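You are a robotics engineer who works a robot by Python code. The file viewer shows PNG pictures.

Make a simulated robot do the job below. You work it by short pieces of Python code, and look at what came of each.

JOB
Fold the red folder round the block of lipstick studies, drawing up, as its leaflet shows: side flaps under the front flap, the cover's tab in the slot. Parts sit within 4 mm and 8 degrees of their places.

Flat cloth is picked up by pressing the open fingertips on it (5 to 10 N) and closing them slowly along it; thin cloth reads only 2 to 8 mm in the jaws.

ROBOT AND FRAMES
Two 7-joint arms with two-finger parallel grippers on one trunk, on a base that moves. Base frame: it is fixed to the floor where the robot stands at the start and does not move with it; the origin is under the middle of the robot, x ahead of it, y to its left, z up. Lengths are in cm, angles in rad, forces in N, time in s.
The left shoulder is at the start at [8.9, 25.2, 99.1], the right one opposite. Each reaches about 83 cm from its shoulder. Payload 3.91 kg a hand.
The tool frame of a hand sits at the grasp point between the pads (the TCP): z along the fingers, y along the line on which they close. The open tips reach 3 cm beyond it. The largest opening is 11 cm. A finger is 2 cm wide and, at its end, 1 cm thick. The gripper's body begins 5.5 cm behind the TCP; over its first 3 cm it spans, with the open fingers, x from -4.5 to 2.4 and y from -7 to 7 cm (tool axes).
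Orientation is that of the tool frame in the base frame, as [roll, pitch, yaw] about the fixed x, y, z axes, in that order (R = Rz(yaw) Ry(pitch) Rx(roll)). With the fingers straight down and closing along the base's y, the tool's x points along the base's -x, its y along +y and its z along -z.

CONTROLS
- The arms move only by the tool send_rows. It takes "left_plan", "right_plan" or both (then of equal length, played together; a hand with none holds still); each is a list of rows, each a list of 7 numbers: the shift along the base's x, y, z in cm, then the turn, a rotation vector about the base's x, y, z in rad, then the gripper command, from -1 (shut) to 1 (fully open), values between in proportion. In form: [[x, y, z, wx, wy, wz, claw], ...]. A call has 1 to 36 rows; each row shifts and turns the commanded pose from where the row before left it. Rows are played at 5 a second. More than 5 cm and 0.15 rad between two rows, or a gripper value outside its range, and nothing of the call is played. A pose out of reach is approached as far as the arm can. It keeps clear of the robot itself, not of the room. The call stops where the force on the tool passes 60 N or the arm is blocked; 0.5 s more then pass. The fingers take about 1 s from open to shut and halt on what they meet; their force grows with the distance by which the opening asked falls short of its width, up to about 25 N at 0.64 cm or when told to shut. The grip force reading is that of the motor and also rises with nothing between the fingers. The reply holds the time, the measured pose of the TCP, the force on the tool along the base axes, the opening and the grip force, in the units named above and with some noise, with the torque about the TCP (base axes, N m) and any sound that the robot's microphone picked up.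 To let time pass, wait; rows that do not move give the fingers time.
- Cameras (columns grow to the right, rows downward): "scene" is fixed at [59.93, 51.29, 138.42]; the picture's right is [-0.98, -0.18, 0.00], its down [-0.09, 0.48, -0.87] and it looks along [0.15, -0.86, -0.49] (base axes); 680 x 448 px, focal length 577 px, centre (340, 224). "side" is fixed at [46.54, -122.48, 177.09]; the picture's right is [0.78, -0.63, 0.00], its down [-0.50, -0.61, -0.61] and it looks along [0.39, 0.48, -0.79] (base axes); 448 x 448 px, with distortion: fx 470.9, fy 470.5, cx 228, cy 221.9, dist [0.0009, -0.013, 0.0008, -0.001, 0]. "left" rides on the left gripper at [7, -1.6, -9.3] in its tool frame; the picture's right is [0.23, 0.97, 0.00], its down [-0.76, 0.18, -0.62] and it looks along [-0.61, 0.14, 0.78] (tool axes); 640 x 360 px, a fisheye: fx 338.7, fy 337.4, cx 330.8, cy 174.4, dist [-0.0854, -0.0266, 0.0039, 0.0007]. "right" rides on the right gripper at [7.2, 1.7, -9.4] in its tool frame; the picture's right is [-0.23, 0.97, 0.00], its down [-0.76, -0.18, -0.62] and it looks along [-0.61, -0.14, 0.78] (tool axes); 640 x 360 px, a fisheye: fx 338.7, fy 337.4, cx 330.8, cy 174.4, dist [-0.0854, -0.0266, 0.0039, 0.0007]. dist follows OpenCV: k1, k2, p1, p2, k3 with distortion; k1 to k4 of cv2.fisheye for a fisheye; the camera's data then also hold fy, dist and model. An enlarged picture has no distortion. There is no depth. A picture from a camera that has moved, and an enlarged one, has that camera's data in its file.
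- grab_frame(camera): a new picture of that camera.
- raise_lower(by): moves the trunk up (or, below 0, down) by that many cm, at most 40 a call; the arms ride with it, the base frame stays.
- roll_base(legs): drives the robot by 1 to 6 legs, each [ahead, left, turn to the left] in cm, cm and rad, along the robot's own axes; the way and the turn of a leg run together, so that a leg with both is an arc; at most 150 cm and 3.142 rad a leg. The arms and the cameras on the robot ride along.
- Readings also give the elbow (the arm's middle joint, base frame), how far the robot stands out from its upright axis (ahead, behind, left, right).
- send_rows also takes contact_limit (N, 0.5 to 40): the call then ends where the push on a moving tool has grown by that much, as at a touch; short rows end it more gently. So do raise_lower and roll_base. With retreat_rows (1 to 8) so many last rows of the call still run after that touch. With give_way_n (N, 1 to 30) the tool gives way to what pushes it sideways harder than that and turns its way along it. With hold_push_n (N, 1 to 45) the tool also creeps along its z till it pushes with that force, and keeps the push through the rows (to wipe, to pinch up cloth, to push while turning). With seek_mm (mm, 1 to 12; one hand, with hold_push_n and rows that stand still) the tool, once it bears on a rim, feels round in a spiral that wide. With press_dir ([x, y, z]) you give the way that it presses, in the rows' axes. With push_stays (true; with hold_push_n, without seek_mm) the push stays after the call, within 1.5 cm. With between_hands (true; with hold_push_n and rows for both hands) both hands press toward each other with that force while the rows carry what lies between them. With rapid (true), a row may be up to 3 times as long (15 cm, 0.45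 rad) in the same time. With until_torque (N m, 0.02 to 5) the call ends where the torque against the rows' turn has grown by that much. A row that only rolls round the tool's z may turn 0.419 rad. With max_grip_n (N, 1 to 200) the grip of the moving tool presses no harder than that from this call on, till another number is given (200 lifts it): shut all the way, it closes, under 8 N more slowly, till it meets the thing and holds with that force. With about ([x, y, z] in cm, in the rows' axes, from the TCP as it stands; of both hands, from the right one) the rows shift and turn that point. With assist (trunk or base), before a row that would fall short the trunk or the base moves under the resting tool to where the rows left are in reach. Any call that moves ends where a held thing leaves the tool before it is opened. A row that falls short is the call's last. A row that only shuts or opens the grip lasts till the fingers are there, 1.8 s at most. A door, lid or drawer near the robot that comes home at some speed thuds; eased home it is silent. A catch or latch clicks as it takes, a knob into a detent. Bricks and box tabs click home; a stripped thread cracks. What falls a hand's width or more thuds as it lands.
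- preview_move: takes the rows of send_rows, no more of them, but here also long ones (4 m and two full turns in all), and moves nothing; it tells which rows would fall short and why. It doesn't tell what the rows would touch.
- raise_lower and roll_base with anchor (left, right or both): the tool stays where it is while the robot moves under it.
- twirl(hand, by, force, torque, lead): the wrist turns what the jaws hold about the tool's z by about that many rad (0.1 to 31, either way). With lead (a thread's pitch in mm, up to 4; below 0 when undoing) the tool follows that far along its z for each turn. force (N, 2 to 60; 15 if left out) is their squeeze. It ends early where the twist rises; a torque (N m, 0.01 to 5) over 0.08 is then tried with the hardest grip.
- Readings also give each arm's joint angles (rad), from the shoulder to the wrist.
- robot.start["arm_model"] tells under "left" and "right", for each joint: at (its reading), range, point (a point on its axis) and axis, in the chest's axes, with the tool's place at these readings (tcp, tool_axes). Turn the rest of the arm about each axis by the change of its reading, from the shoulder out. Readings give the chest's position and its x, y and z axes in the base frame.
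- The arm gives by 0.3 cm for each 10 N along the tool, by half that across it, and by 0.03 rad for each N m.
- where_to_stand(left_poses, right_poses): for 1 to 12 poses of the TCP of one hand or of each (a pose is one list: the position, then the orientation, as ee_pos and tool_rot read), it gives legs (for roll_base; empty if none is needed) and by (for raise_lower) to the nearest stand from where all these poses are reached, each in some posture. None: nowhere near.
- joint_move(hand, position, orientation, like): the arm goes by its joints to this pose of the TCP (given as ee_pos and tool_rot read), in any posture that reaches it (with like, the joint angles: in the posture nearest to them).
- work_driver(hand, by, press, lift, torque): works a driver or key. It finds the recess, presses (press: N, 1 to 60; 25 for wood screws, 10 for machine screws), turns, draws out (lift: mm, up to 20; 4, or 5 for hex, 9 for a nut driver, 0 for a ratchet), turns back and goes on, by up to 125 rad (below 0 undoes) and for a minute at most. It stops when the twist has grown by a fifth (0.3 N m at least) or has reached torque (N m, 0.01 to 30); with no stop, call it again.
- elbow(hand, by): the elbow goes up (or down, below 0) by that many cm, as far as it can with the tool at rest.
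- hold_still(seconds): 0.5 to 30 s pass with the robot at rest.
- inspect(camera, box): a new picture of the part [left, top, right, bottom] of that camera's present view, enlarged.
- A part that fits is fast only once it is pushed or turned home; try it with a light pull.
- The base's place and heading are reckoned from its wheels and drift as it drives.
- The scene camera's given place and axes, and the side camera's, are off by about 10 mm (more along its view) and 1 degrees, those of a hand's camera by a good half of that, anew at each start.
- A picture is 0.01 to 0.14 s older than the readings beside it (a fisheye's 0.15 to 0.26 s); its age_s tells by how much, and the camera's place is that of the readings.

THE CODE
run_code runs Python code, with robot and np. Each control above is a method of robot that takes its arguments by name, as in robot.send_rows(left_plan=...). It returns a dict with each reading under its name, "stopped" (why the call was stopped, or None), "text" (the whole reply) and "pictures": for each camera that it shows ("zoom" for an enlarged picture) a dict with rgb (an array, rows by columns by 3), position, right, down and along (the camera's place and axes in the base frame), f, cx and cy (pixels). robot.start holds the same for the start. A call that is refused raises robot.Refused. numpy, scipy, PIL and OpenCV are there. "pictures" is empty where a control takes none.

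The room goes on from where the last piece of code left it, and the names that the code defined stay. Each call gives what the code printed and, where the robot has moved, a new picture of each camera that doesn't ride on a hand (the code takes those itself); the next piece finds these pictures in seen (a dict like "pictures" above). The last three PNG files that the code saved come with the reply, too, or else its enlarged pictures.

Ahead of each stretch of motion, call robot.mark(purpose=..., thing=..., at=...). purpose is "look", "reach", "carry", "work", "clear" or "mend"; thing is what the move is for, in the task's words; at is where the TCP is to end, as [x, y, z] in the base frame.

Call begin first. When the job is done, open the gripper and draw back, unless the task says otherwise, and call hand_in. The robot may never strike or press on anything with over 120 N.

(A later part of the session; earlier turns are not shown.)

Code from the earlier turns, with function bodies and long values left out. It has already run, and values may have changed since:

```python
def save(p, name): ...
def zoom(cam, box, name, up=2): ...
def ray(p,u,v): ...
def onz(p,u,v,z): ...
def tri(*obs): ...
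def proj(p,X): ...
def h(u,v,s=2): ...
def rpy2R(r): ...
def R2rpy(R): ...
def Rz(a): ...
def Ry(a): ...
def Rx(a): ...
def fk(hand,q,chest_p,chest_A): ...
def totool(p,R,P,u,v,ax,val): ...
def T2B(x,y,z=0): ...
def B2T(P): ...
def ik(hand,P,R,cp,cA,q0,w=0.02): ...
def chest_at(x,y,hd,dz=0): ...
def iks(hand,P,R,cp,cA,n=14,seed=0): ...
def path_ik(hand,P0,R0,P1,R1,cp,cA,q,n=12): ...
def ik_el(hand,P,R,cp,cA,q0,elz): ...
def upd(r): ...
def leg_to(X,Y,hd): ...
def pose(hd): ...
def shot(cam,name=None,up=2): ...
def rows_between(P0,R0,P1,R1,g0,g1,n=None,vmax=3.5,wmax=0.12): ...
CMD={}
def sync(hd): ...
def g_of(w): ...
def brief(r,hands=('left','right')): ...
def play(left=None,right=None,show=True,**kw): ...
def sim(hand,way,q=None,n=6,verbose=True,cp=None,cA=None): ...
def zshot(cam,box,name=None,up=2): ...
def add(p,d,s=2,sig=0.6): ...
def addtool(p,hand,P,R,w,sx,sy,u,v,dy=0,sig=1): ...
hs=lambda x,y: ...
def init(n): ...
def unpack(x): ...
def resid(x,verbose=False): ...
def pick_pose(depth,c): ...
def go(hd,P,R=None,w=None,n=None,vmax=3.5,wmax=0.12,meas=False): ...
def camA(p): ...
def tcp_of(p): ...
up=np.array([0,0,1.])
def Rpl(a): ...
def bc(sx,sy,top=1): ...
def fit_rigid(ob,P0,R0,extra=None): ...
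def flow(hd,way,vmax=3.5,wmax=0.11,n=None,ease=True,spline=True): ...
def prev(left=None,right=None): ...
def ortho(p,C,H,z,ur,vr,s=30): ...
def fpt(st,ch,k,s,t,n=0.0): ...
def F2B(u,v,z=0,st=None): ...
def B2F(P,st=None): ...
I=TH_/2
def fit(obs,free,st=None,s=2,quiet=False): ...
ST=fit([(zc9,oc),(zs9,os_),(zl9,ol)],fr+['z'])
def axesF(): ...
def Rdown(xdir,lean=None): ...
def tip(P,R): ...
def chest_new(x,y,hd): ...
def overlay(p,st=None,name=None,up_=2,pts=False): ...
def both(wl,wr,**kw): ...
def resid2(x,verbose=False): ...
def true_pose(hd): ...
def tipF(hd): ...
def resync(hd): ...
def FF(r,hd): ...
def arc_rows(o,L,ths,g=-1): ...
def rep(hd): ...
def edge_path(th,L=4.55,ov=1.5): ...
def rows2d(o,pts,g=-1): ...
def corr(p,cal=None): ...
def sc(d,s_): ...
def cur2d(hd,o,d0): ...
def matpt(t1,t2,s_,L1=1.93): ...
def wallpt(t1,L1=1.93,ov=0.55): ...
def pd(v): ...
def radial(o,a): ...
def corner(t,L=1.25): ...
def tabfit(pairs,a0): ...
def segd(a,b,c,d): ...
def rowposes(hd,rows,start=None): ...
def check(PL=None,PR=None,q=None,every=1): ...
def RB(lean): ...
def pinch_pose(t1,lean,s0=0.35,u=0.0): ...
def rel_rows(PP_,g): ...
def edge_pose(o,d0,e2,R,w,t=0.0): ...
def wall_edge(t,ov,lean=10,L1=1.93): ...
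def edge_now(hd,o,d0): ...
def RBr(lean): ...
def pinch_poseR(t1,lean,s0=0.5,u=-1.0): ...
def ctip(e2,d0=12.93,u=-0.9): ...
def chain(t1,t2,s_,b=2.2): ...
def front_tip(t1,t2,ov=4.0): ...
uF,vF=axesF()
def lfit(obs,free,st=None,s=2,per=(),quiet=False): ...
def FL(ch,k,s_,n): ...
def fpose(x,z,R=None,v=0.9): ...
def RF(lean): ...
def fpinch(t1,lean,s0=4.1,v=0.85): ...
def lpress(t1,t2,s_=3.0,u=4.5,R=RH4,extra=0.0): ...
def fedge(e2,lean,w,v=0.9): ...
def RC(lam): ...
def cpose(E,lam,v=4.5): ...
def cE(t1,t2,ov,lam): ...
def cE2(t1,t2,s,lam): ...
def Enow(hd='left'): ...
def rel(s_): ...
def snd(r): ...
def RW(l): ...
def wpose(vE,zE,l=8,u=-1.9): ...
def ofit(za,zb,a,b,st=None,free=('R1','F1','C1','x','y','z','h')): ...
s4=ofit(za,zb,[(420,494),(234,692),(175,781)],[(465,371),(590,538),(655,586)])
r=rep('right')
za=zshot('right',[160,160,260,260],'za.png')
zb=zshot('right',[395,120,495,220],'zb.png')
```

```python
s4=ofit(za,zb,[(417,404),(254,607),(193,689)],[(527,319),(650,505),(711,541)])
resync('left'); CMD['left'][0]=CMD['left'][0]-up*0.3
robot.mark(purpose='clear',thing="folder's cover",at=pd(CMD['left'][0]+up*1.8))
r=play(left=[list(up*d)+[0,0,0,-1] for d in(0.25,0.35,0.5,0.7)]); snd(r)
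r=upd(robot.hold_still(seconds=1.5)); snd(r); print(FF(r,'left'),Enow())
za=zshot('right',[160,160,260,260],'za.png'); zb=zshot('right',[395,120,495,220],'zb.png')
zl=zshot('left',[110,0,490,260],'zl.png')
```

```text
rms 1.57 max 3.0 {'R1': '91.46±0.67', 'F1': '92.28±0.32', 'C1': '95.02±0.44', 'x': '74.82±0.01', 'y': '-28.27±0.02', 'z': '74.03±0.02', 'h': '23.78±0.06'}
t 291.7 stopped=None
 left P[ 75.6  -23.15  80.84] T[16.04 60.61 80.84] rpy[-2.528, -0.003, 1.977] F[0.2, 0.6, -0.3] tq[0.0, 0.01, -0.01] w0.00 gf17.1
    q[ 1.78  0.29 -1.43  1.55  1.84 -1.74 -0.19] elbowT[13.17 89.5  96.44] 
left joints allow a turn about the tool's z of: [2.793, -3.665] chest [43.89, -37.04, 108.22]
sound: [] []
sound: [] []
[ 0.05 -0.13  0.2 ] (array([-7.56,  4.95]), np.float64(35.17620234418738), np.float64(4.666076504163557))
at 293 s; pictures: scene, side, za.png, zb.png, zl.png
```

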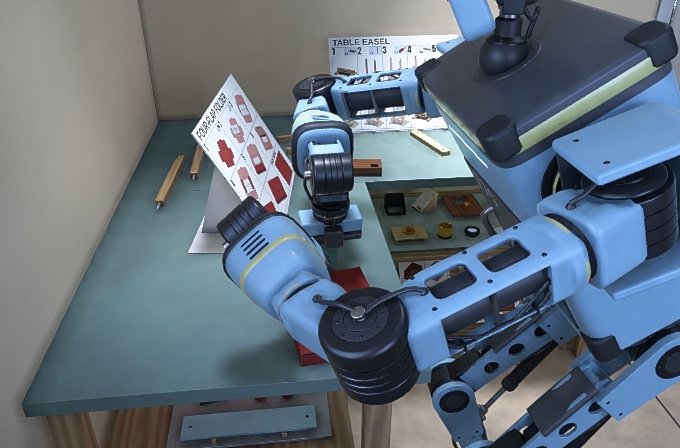

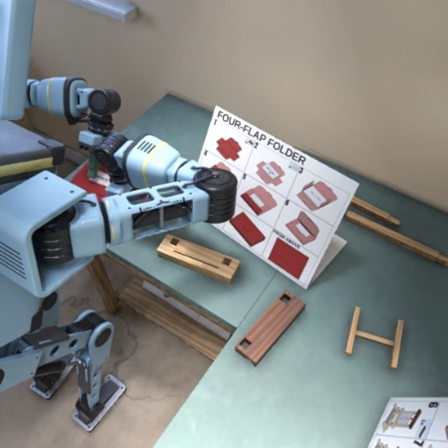

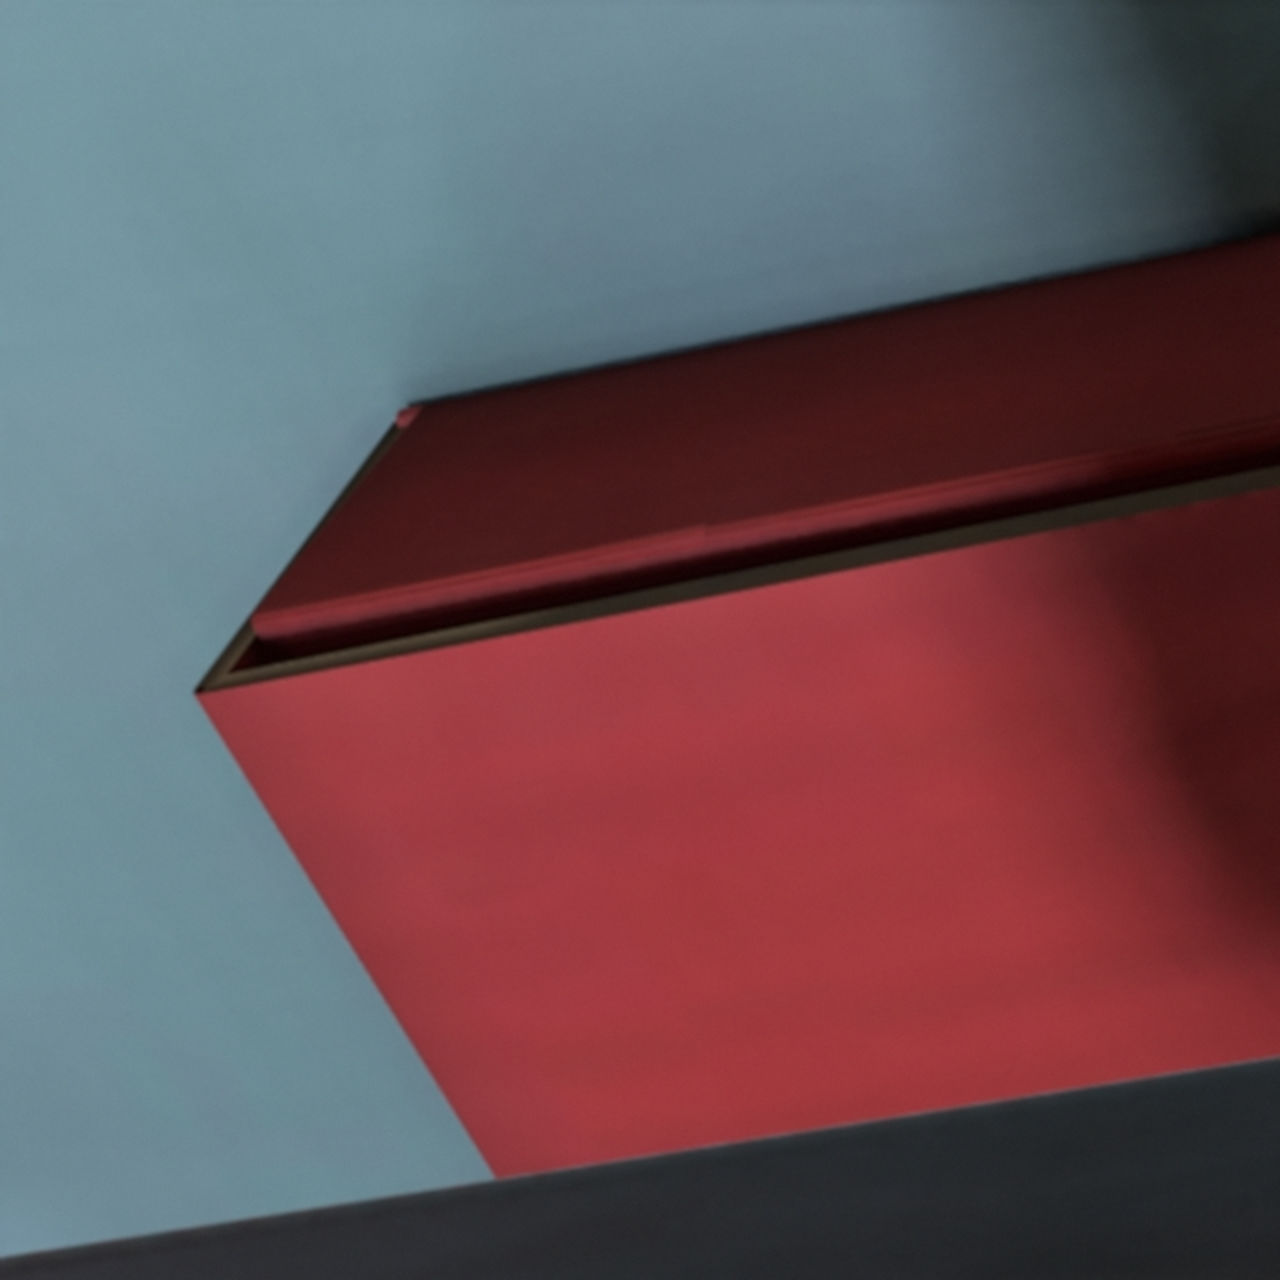

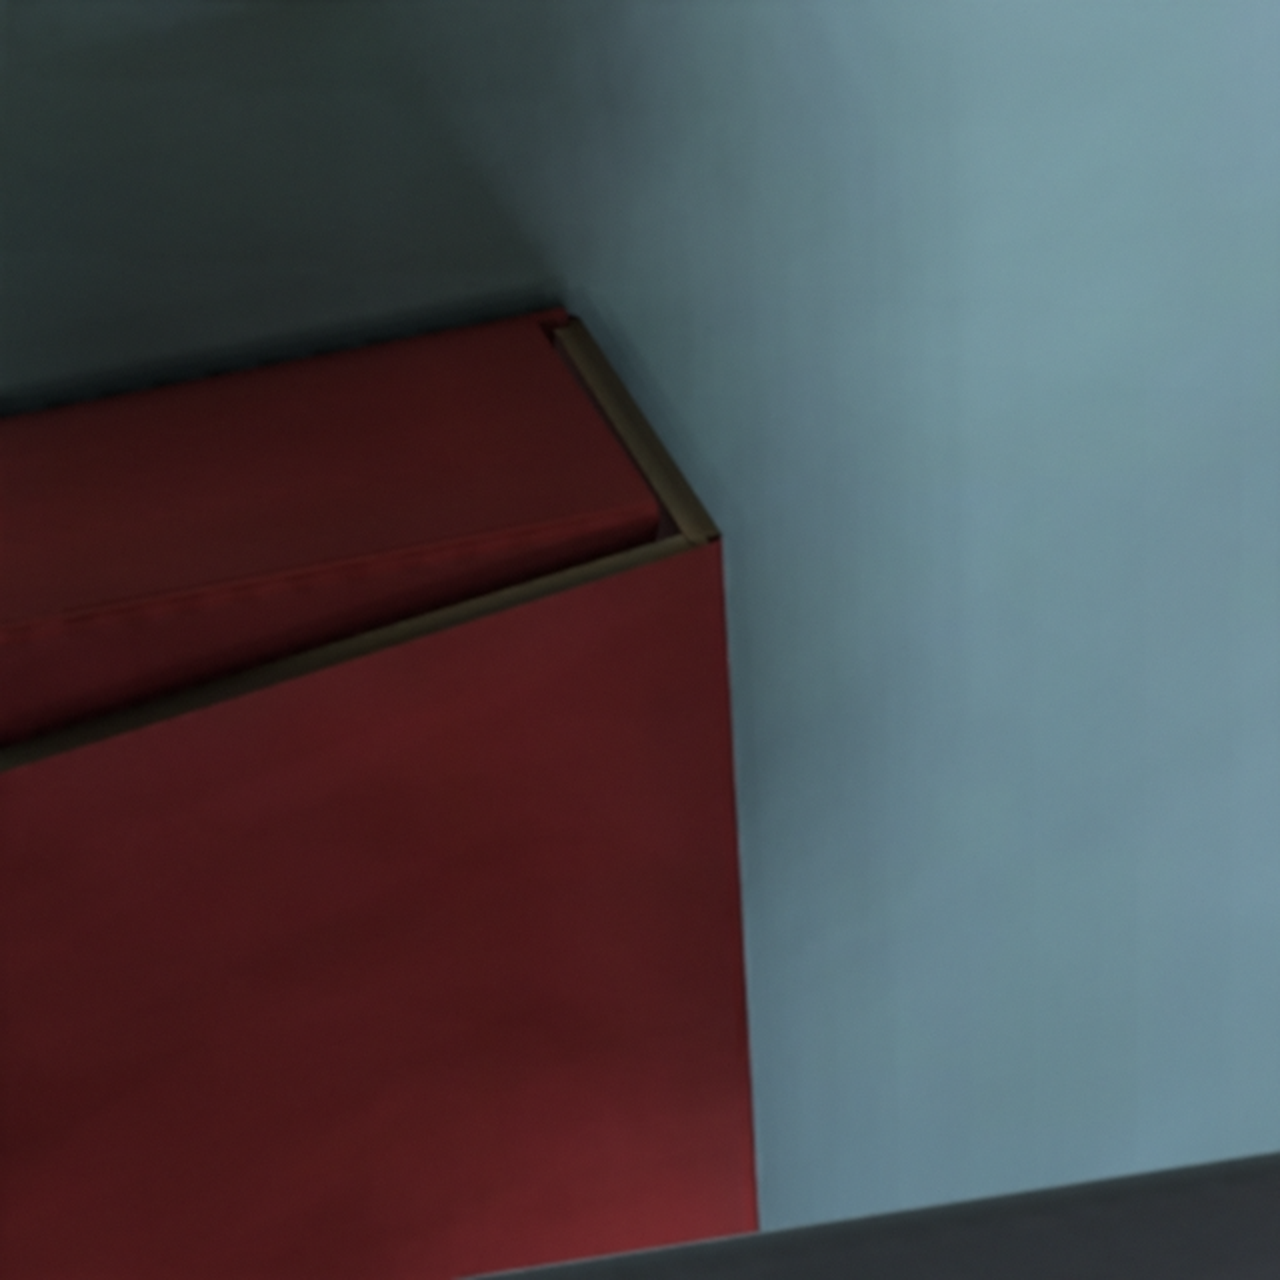

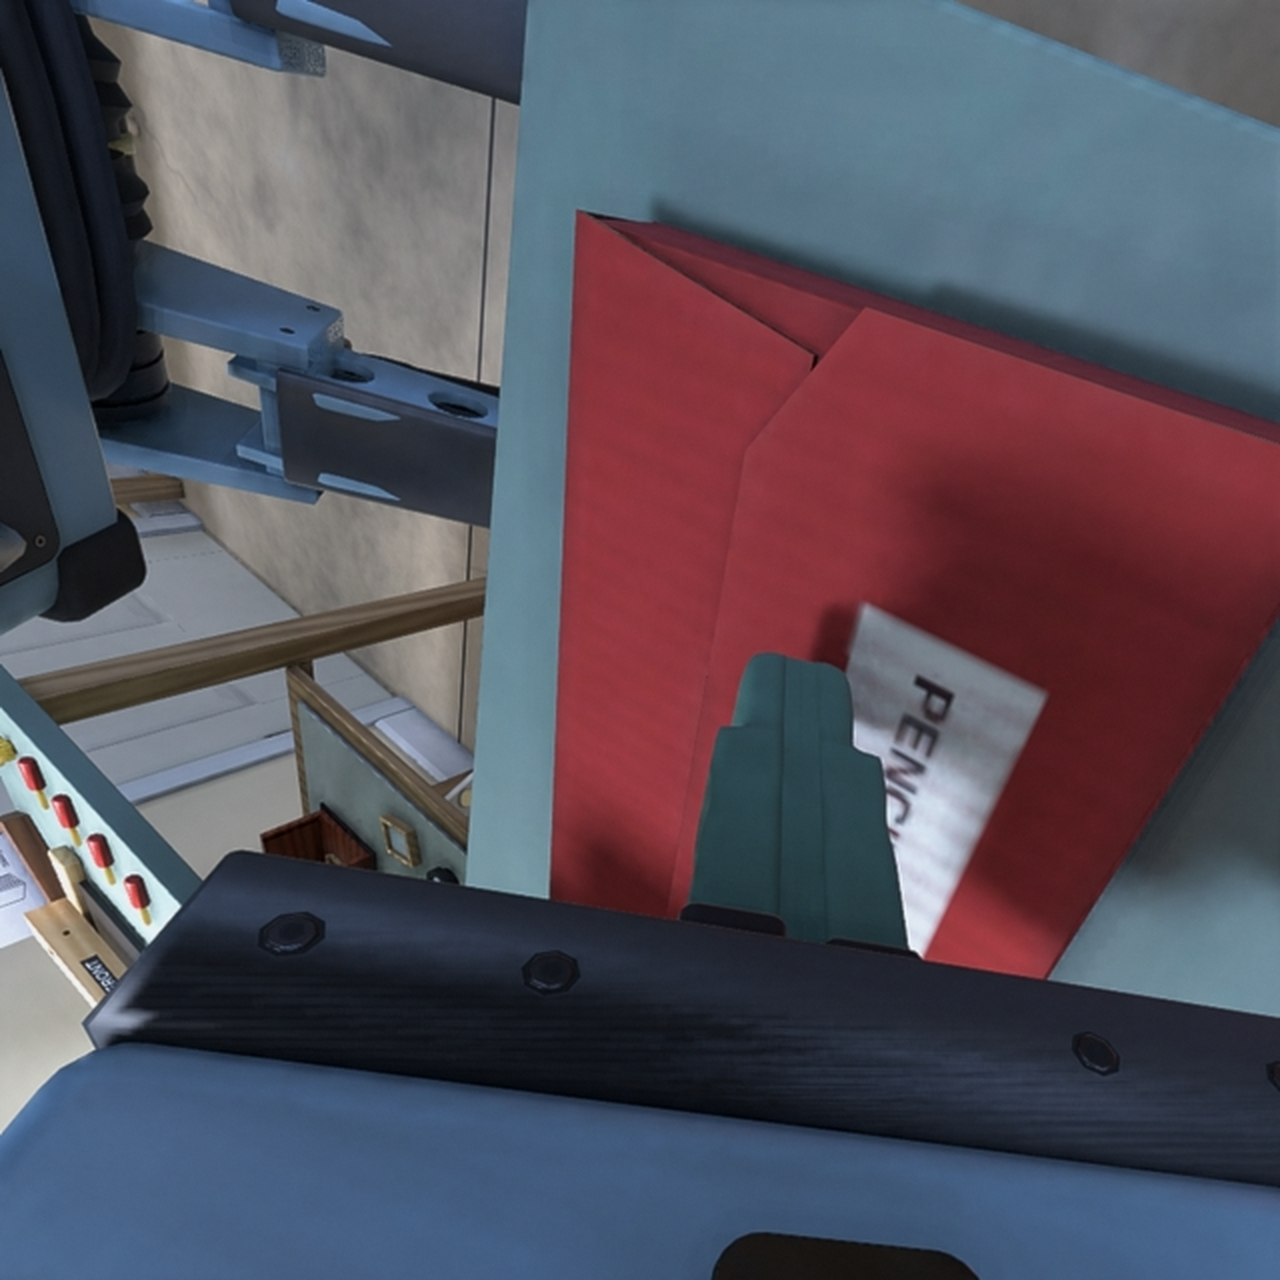

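```python
wl=[(tip(F2B(1,8,9),RC(28)),RC(28),2.0),(tip(F2B(-2,19,22),RC(8)),RC(8),8.0)]
wr=[(tip(F2B(-2.2,-13.6,7),RW(5)),RW(5),2.0),(tip(F2B(-5,-16,20),RW(0)),RW(0),8.0)]
b=both(wl,wr,vmax=3.5)
PL_=rowposes('left',b['left']); PR_=rowposes('right',b['right'])
check(PL_,PR_,every=2); print(prev(**b),len(b['left']))
```

```text
0 wrists 21.6 forearms 21.6 bodies 18.5 L fore-R hand 21.6 R fore-L hand 20.0 {'left': (np.float64(0.0), np.float64(0.26)), 'right': (np.float64(0.0), np.float64(0.27))} elbL [13. 90. 97.] elbR [ 12.  15. 101.] wrR [13. 46. 98.]
2 wrists 24.1 forearms 24.1 bodies 22.3 L fore-R hand 24.1 R fore-L hand 23.2 {'left': (np.float64(0.0), np.float64(0.25)), 'right': (np.float64(0.0), np.float64(0.21))} elbL [ 13.  94. 100.] elbR [ 12.  13. 103.] wrR [ 13.  44. 103.]
4 wrists 27.9 forearms 27.9 bodies 27.1 L fore-R hand 27.9 R fore-L hand 27.5 {'left': (np.float64(0.0), np.float64(0.21)), 'right': (np.float64(0.0), np.float64(0.16))} elbL [ 12.  98. 103.] elbR [ 11.  11. 106.] wrR [ 12.  42. 108.]
6 wrists 32.7 forearms 32.7 bodies 32.3 L fore-R hand 32.7 R fore-L hand 32.5 {'left': (np.float64(0.0), np.float64(0.17)), 'right': (np.float64(0.0), np.float64(0.13))} elbL [  9. 102. 106.] elbR [ 10.  10. 108.] wrR [ 11.  40. 113.]
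8 wrists 35.6 forearms 35.6 bodies 35.3 L fore-R hand 35.6 R fore-L hand 35.5 {'left': (np.float64(0.0), np.float64(0.15)), 'right': (np.float64(0.0), np.float64(0.12))} elbL [  8. 104. 108.] elbR [  9.   9. 110.] wrR [ 11.  39. 116.]
every row is in reach 9
at 293 s; pictures: scene, side
```

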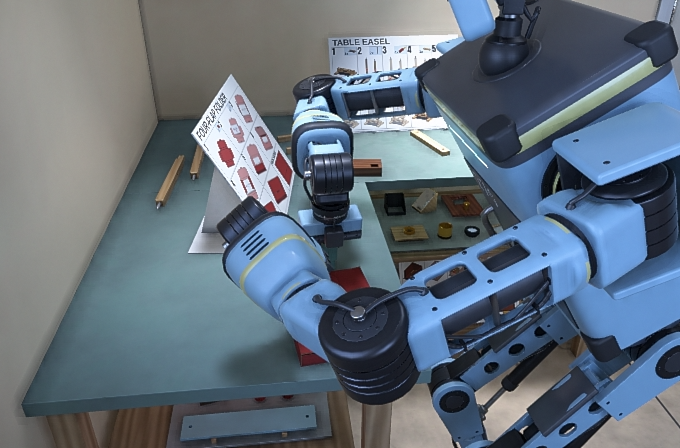

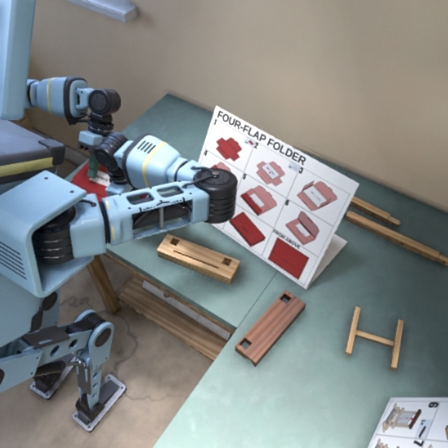

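```python
wl=[(tip(F2B(1,7,9),RC(28)),RC(28),2.0),(tip(F2B(-2,15,19),RC(8)),RC(8),11.0)]
wr=[(tip(F2B(-2.2,-13.6,7),RW(5)),RW(5),2.0),(tip(F2B(-5,-15,18),RW(0)),RW(0),11.0)]
b=both(wl,wr,vmax=3.0)
robot.mark(purpose='clear',thing="red folder",at=pd(wl[-1][0]))
r=play(**b); snd(r)
r=upd(robot.hold_still(seconds=2.0)); snd(r)
zl=zshot('left',[200,90,460,300],'zl.png'); zr=zshot('right',[170,90,430,300],'zr.png')
ps=zshot('scene',[270,250,420,390],'a_scene.png',2)
```

```text
t 295.4 stopped=None
 left P[ 67.45 -15.29  95.85] T[10.55 70.51 95.85] rpy[-3.004, 0.0, 1.982] F[-0.1, 0.1, -0.6] tq[0.01, -0.01, 0.05] w10.98 gf0.1
    q[ 2.13  0.65 -1.31  2.24  1.88 -1.75  0.14] elbowT[ 10.25 100.75 108.05]
 right P[ 76.29 -44.36  95.13] T[10.49 40.13 95.13] rpy[-3.141, -0.001, -1.159] F[-0.2, -0.1, 0.4] tq[0.01, 0.03, 0.0] w11.01 gf0.0
    q[ 2.16  0.83 -1.33  2.41  1.79 -1.73 -0.05] elbowT[  9.4    9.88 108.39] 
left joints allow a turn about the tool's z of: [3.142, -2.967]
right joints allow a turn about the tool's z of: [3.142, -2.967] chest [43.93, -36.93, 108.12]
sound: [] []
sound: [] []
at 297 s; pictures: scene, side, zl.png, zr.png, a_scene.png
```

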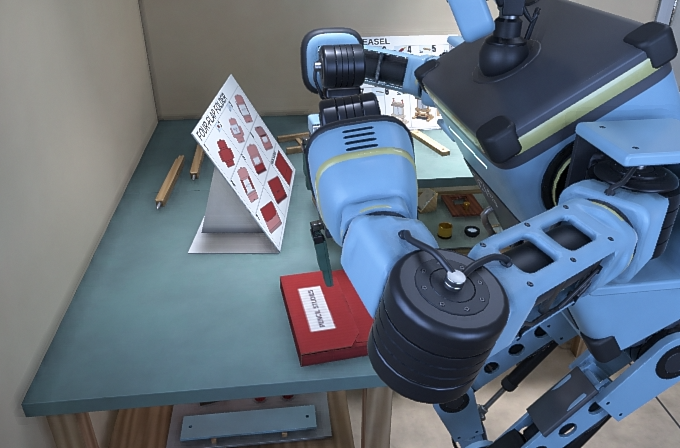

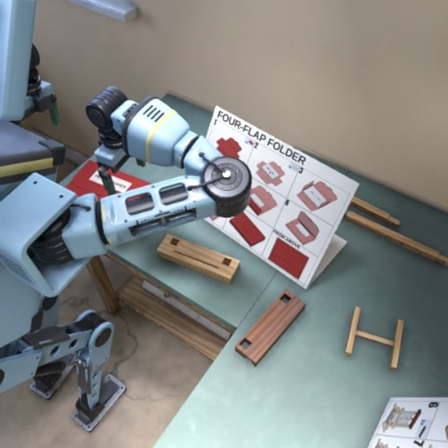

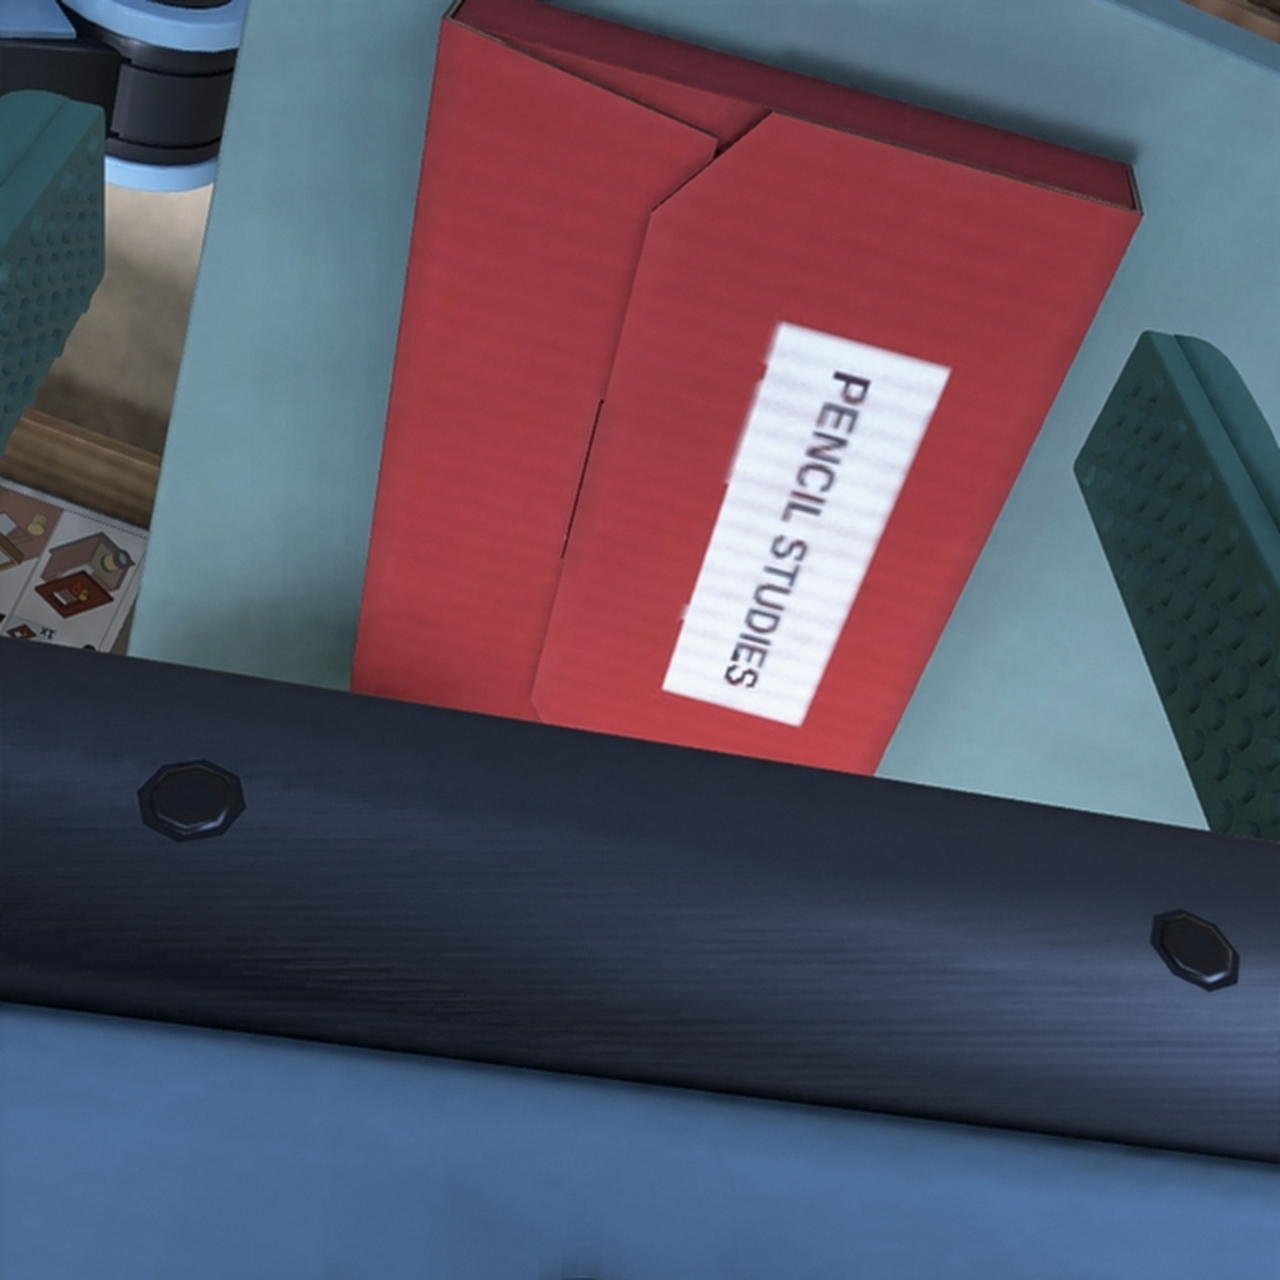

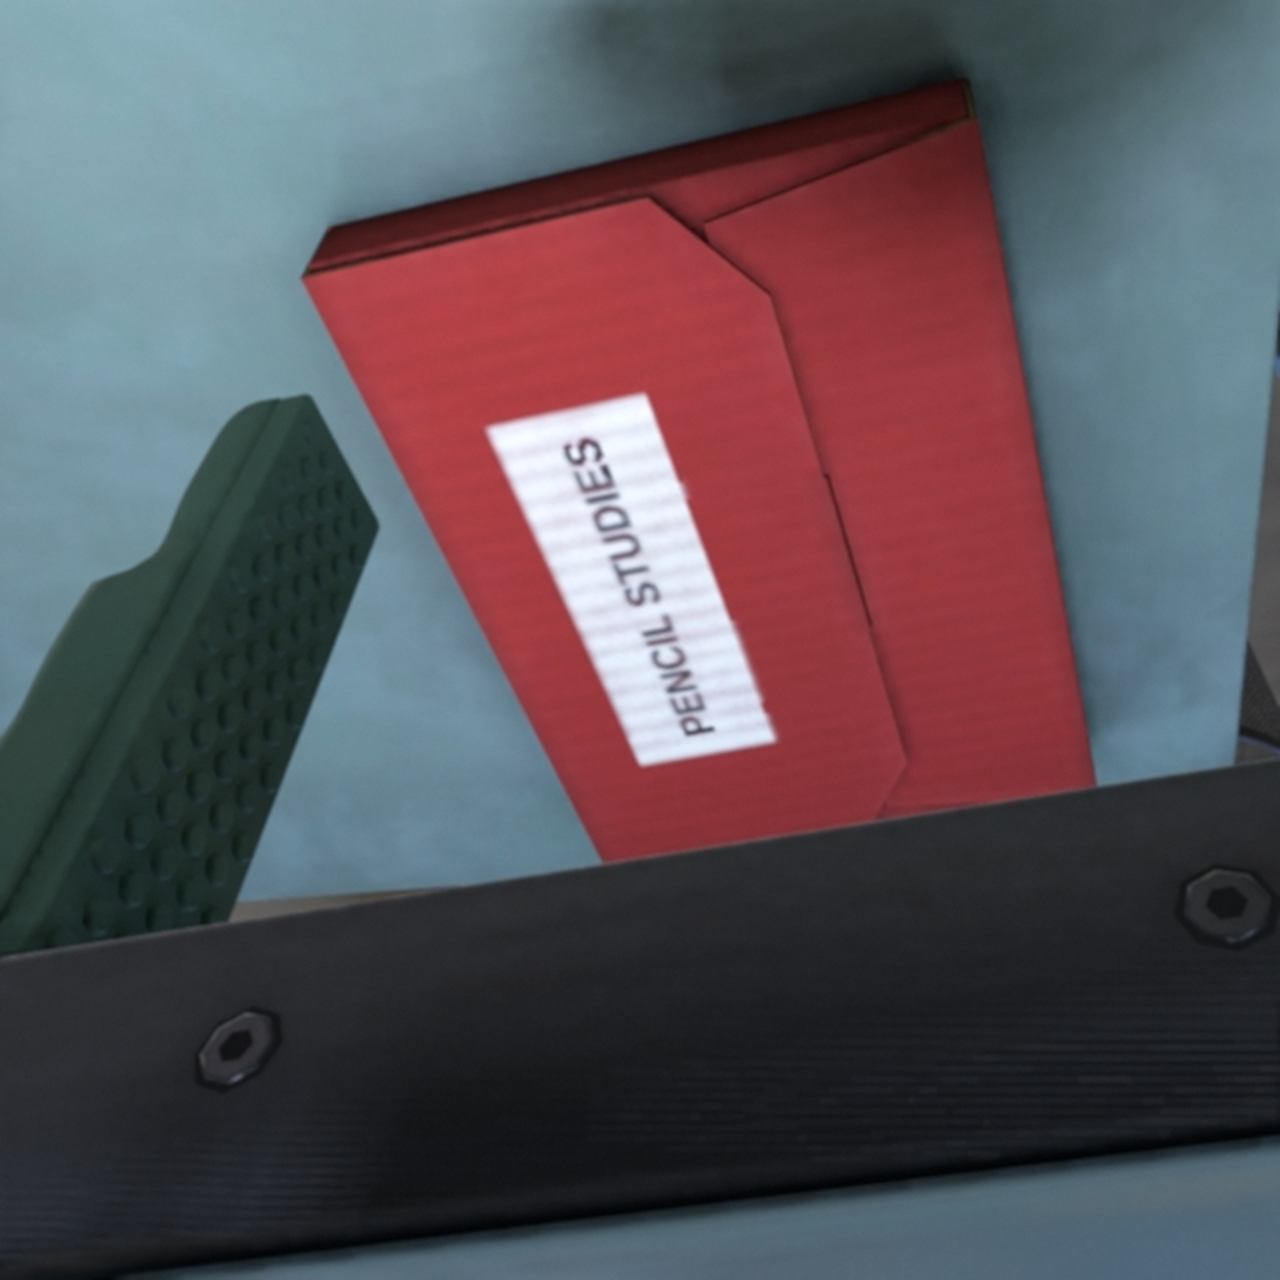

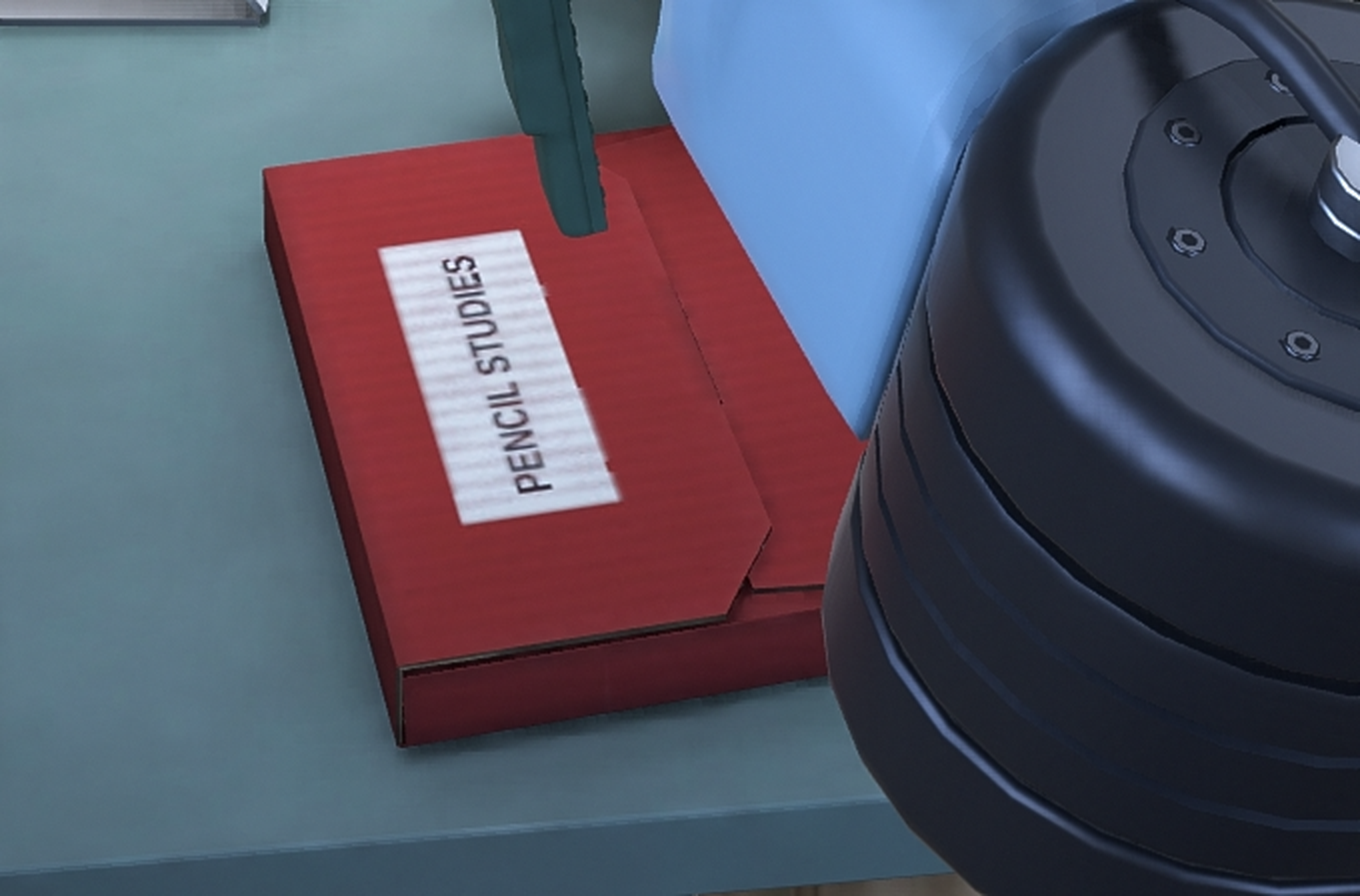

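```python
za=zshot('left',[265,60,335,130],'za.png'); zb=zshot('left',[400,95,470,165],'zb.png')
pc=zshot('scene',[292,338,332,372],'a_scene.png',2)
```

```text
at 297 s; pictures: za.png, zb.png, a_scene.png
```

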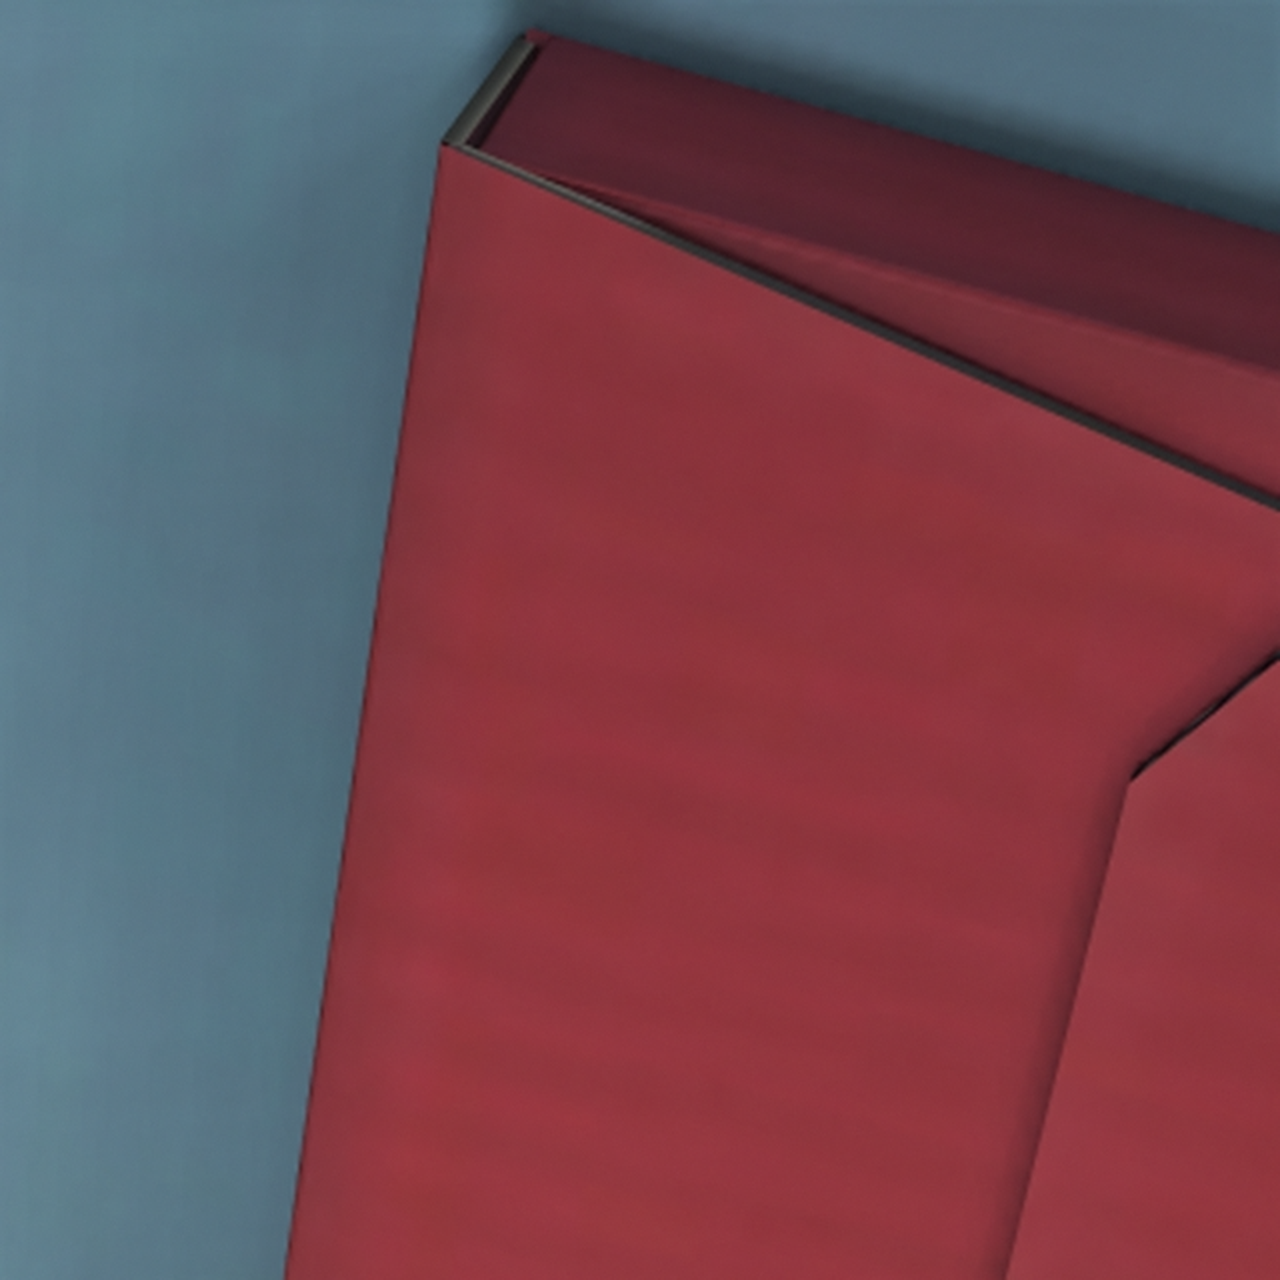

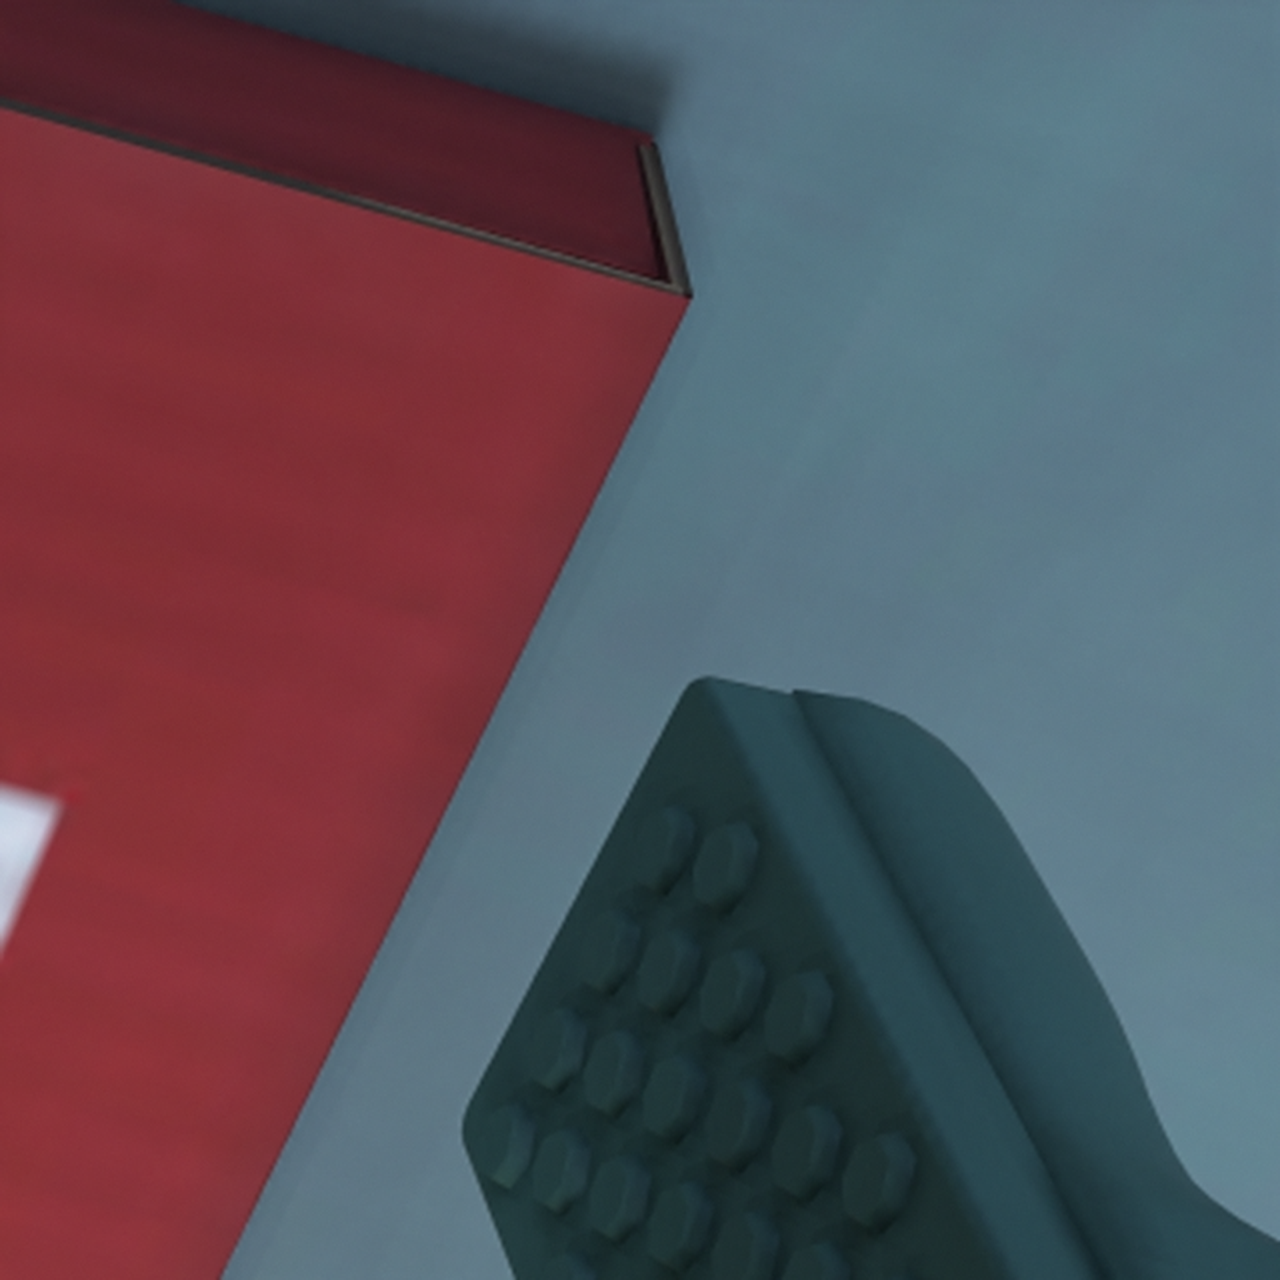

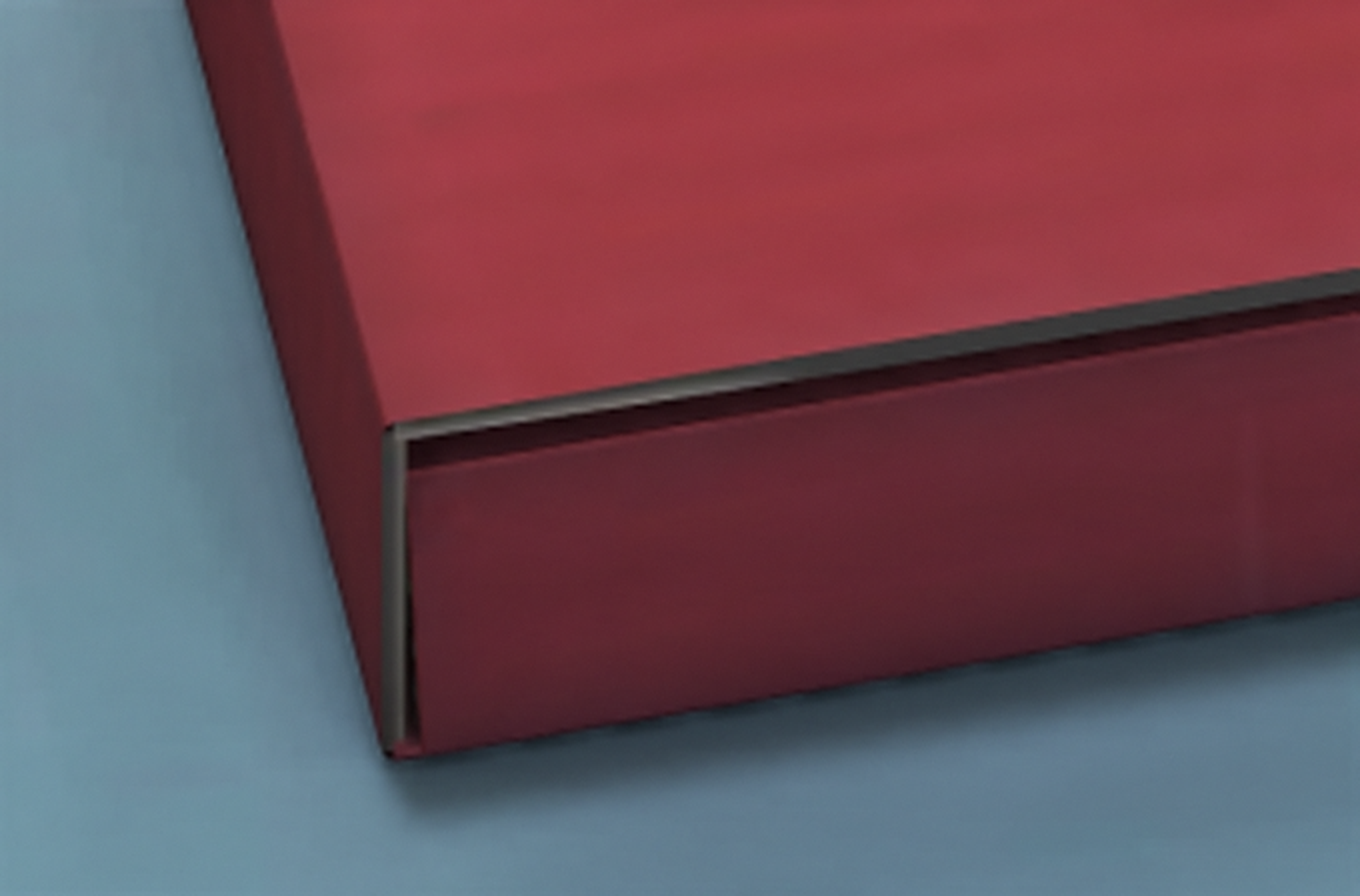

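```python
oa=(za,{('F',1,0,11,-I):(524,36),('F',1,2.3,11,-I):(442,146),('C',2,10.22,7.92,-I):(1130,784)},[(*FL('L',1,0,-I),[(560,40),(1270,232)]),(*FL('L',1,1.93,-I),[(700,212),(1270,366)])])
ob=(zb,{('C',1,0,11,-I):(655,144),('C',1,2.6,11,-I):(692,297)},[(*FL('L',1,0,-I),[(190,3),(620,128)])])
oc=(pc,{('C',1,0,11,-I):(384,750),('C',1,2.6,11,-I):(384,424)},[(*FL('L',1,0,-I),[(430,752),(1350,598)]),(*FL('L',1,1.93,-I),[(420,476),(1350,320)])])
s6=lfit([oa,ob,oc],['L1','F1','C1','C2','x','y','z','h'],dict(ST,R1=91.5,R2=88),per=('x','y','z','h'))
s7=lfit([oa,ob],['L1','F1','C1','C2','x','y','z','h'],dict(ST,R1=91.5,R2=88))
```

```text
rms 1.23 max 4.1 {'L1': '97.00±0.73', 'F1': '90.16±0.49', 'C1': '92.00±0.29', 'C2': '89.46±0.47', 'x': '74.89±0.09', 'y': '-28.31±0.10', 'z': '73.97±0.14', 'h': '24.16±0.26'}
rms 1.12 max 3.0 {'L1': '96.04±0.43', 'F1': '89.89±0.49', 'C1': '91.81±0.40', 'C2': '89.72±0.44', 'x': '74.89±0.02', 'y': '-28.35±0.02', 'z': '73.82±0.04', 'h': '24.10±0.06'}
at 297 s; pictures: none, as the robot has not moved
```

Request:
hand_in()

```text
Handed in.
```

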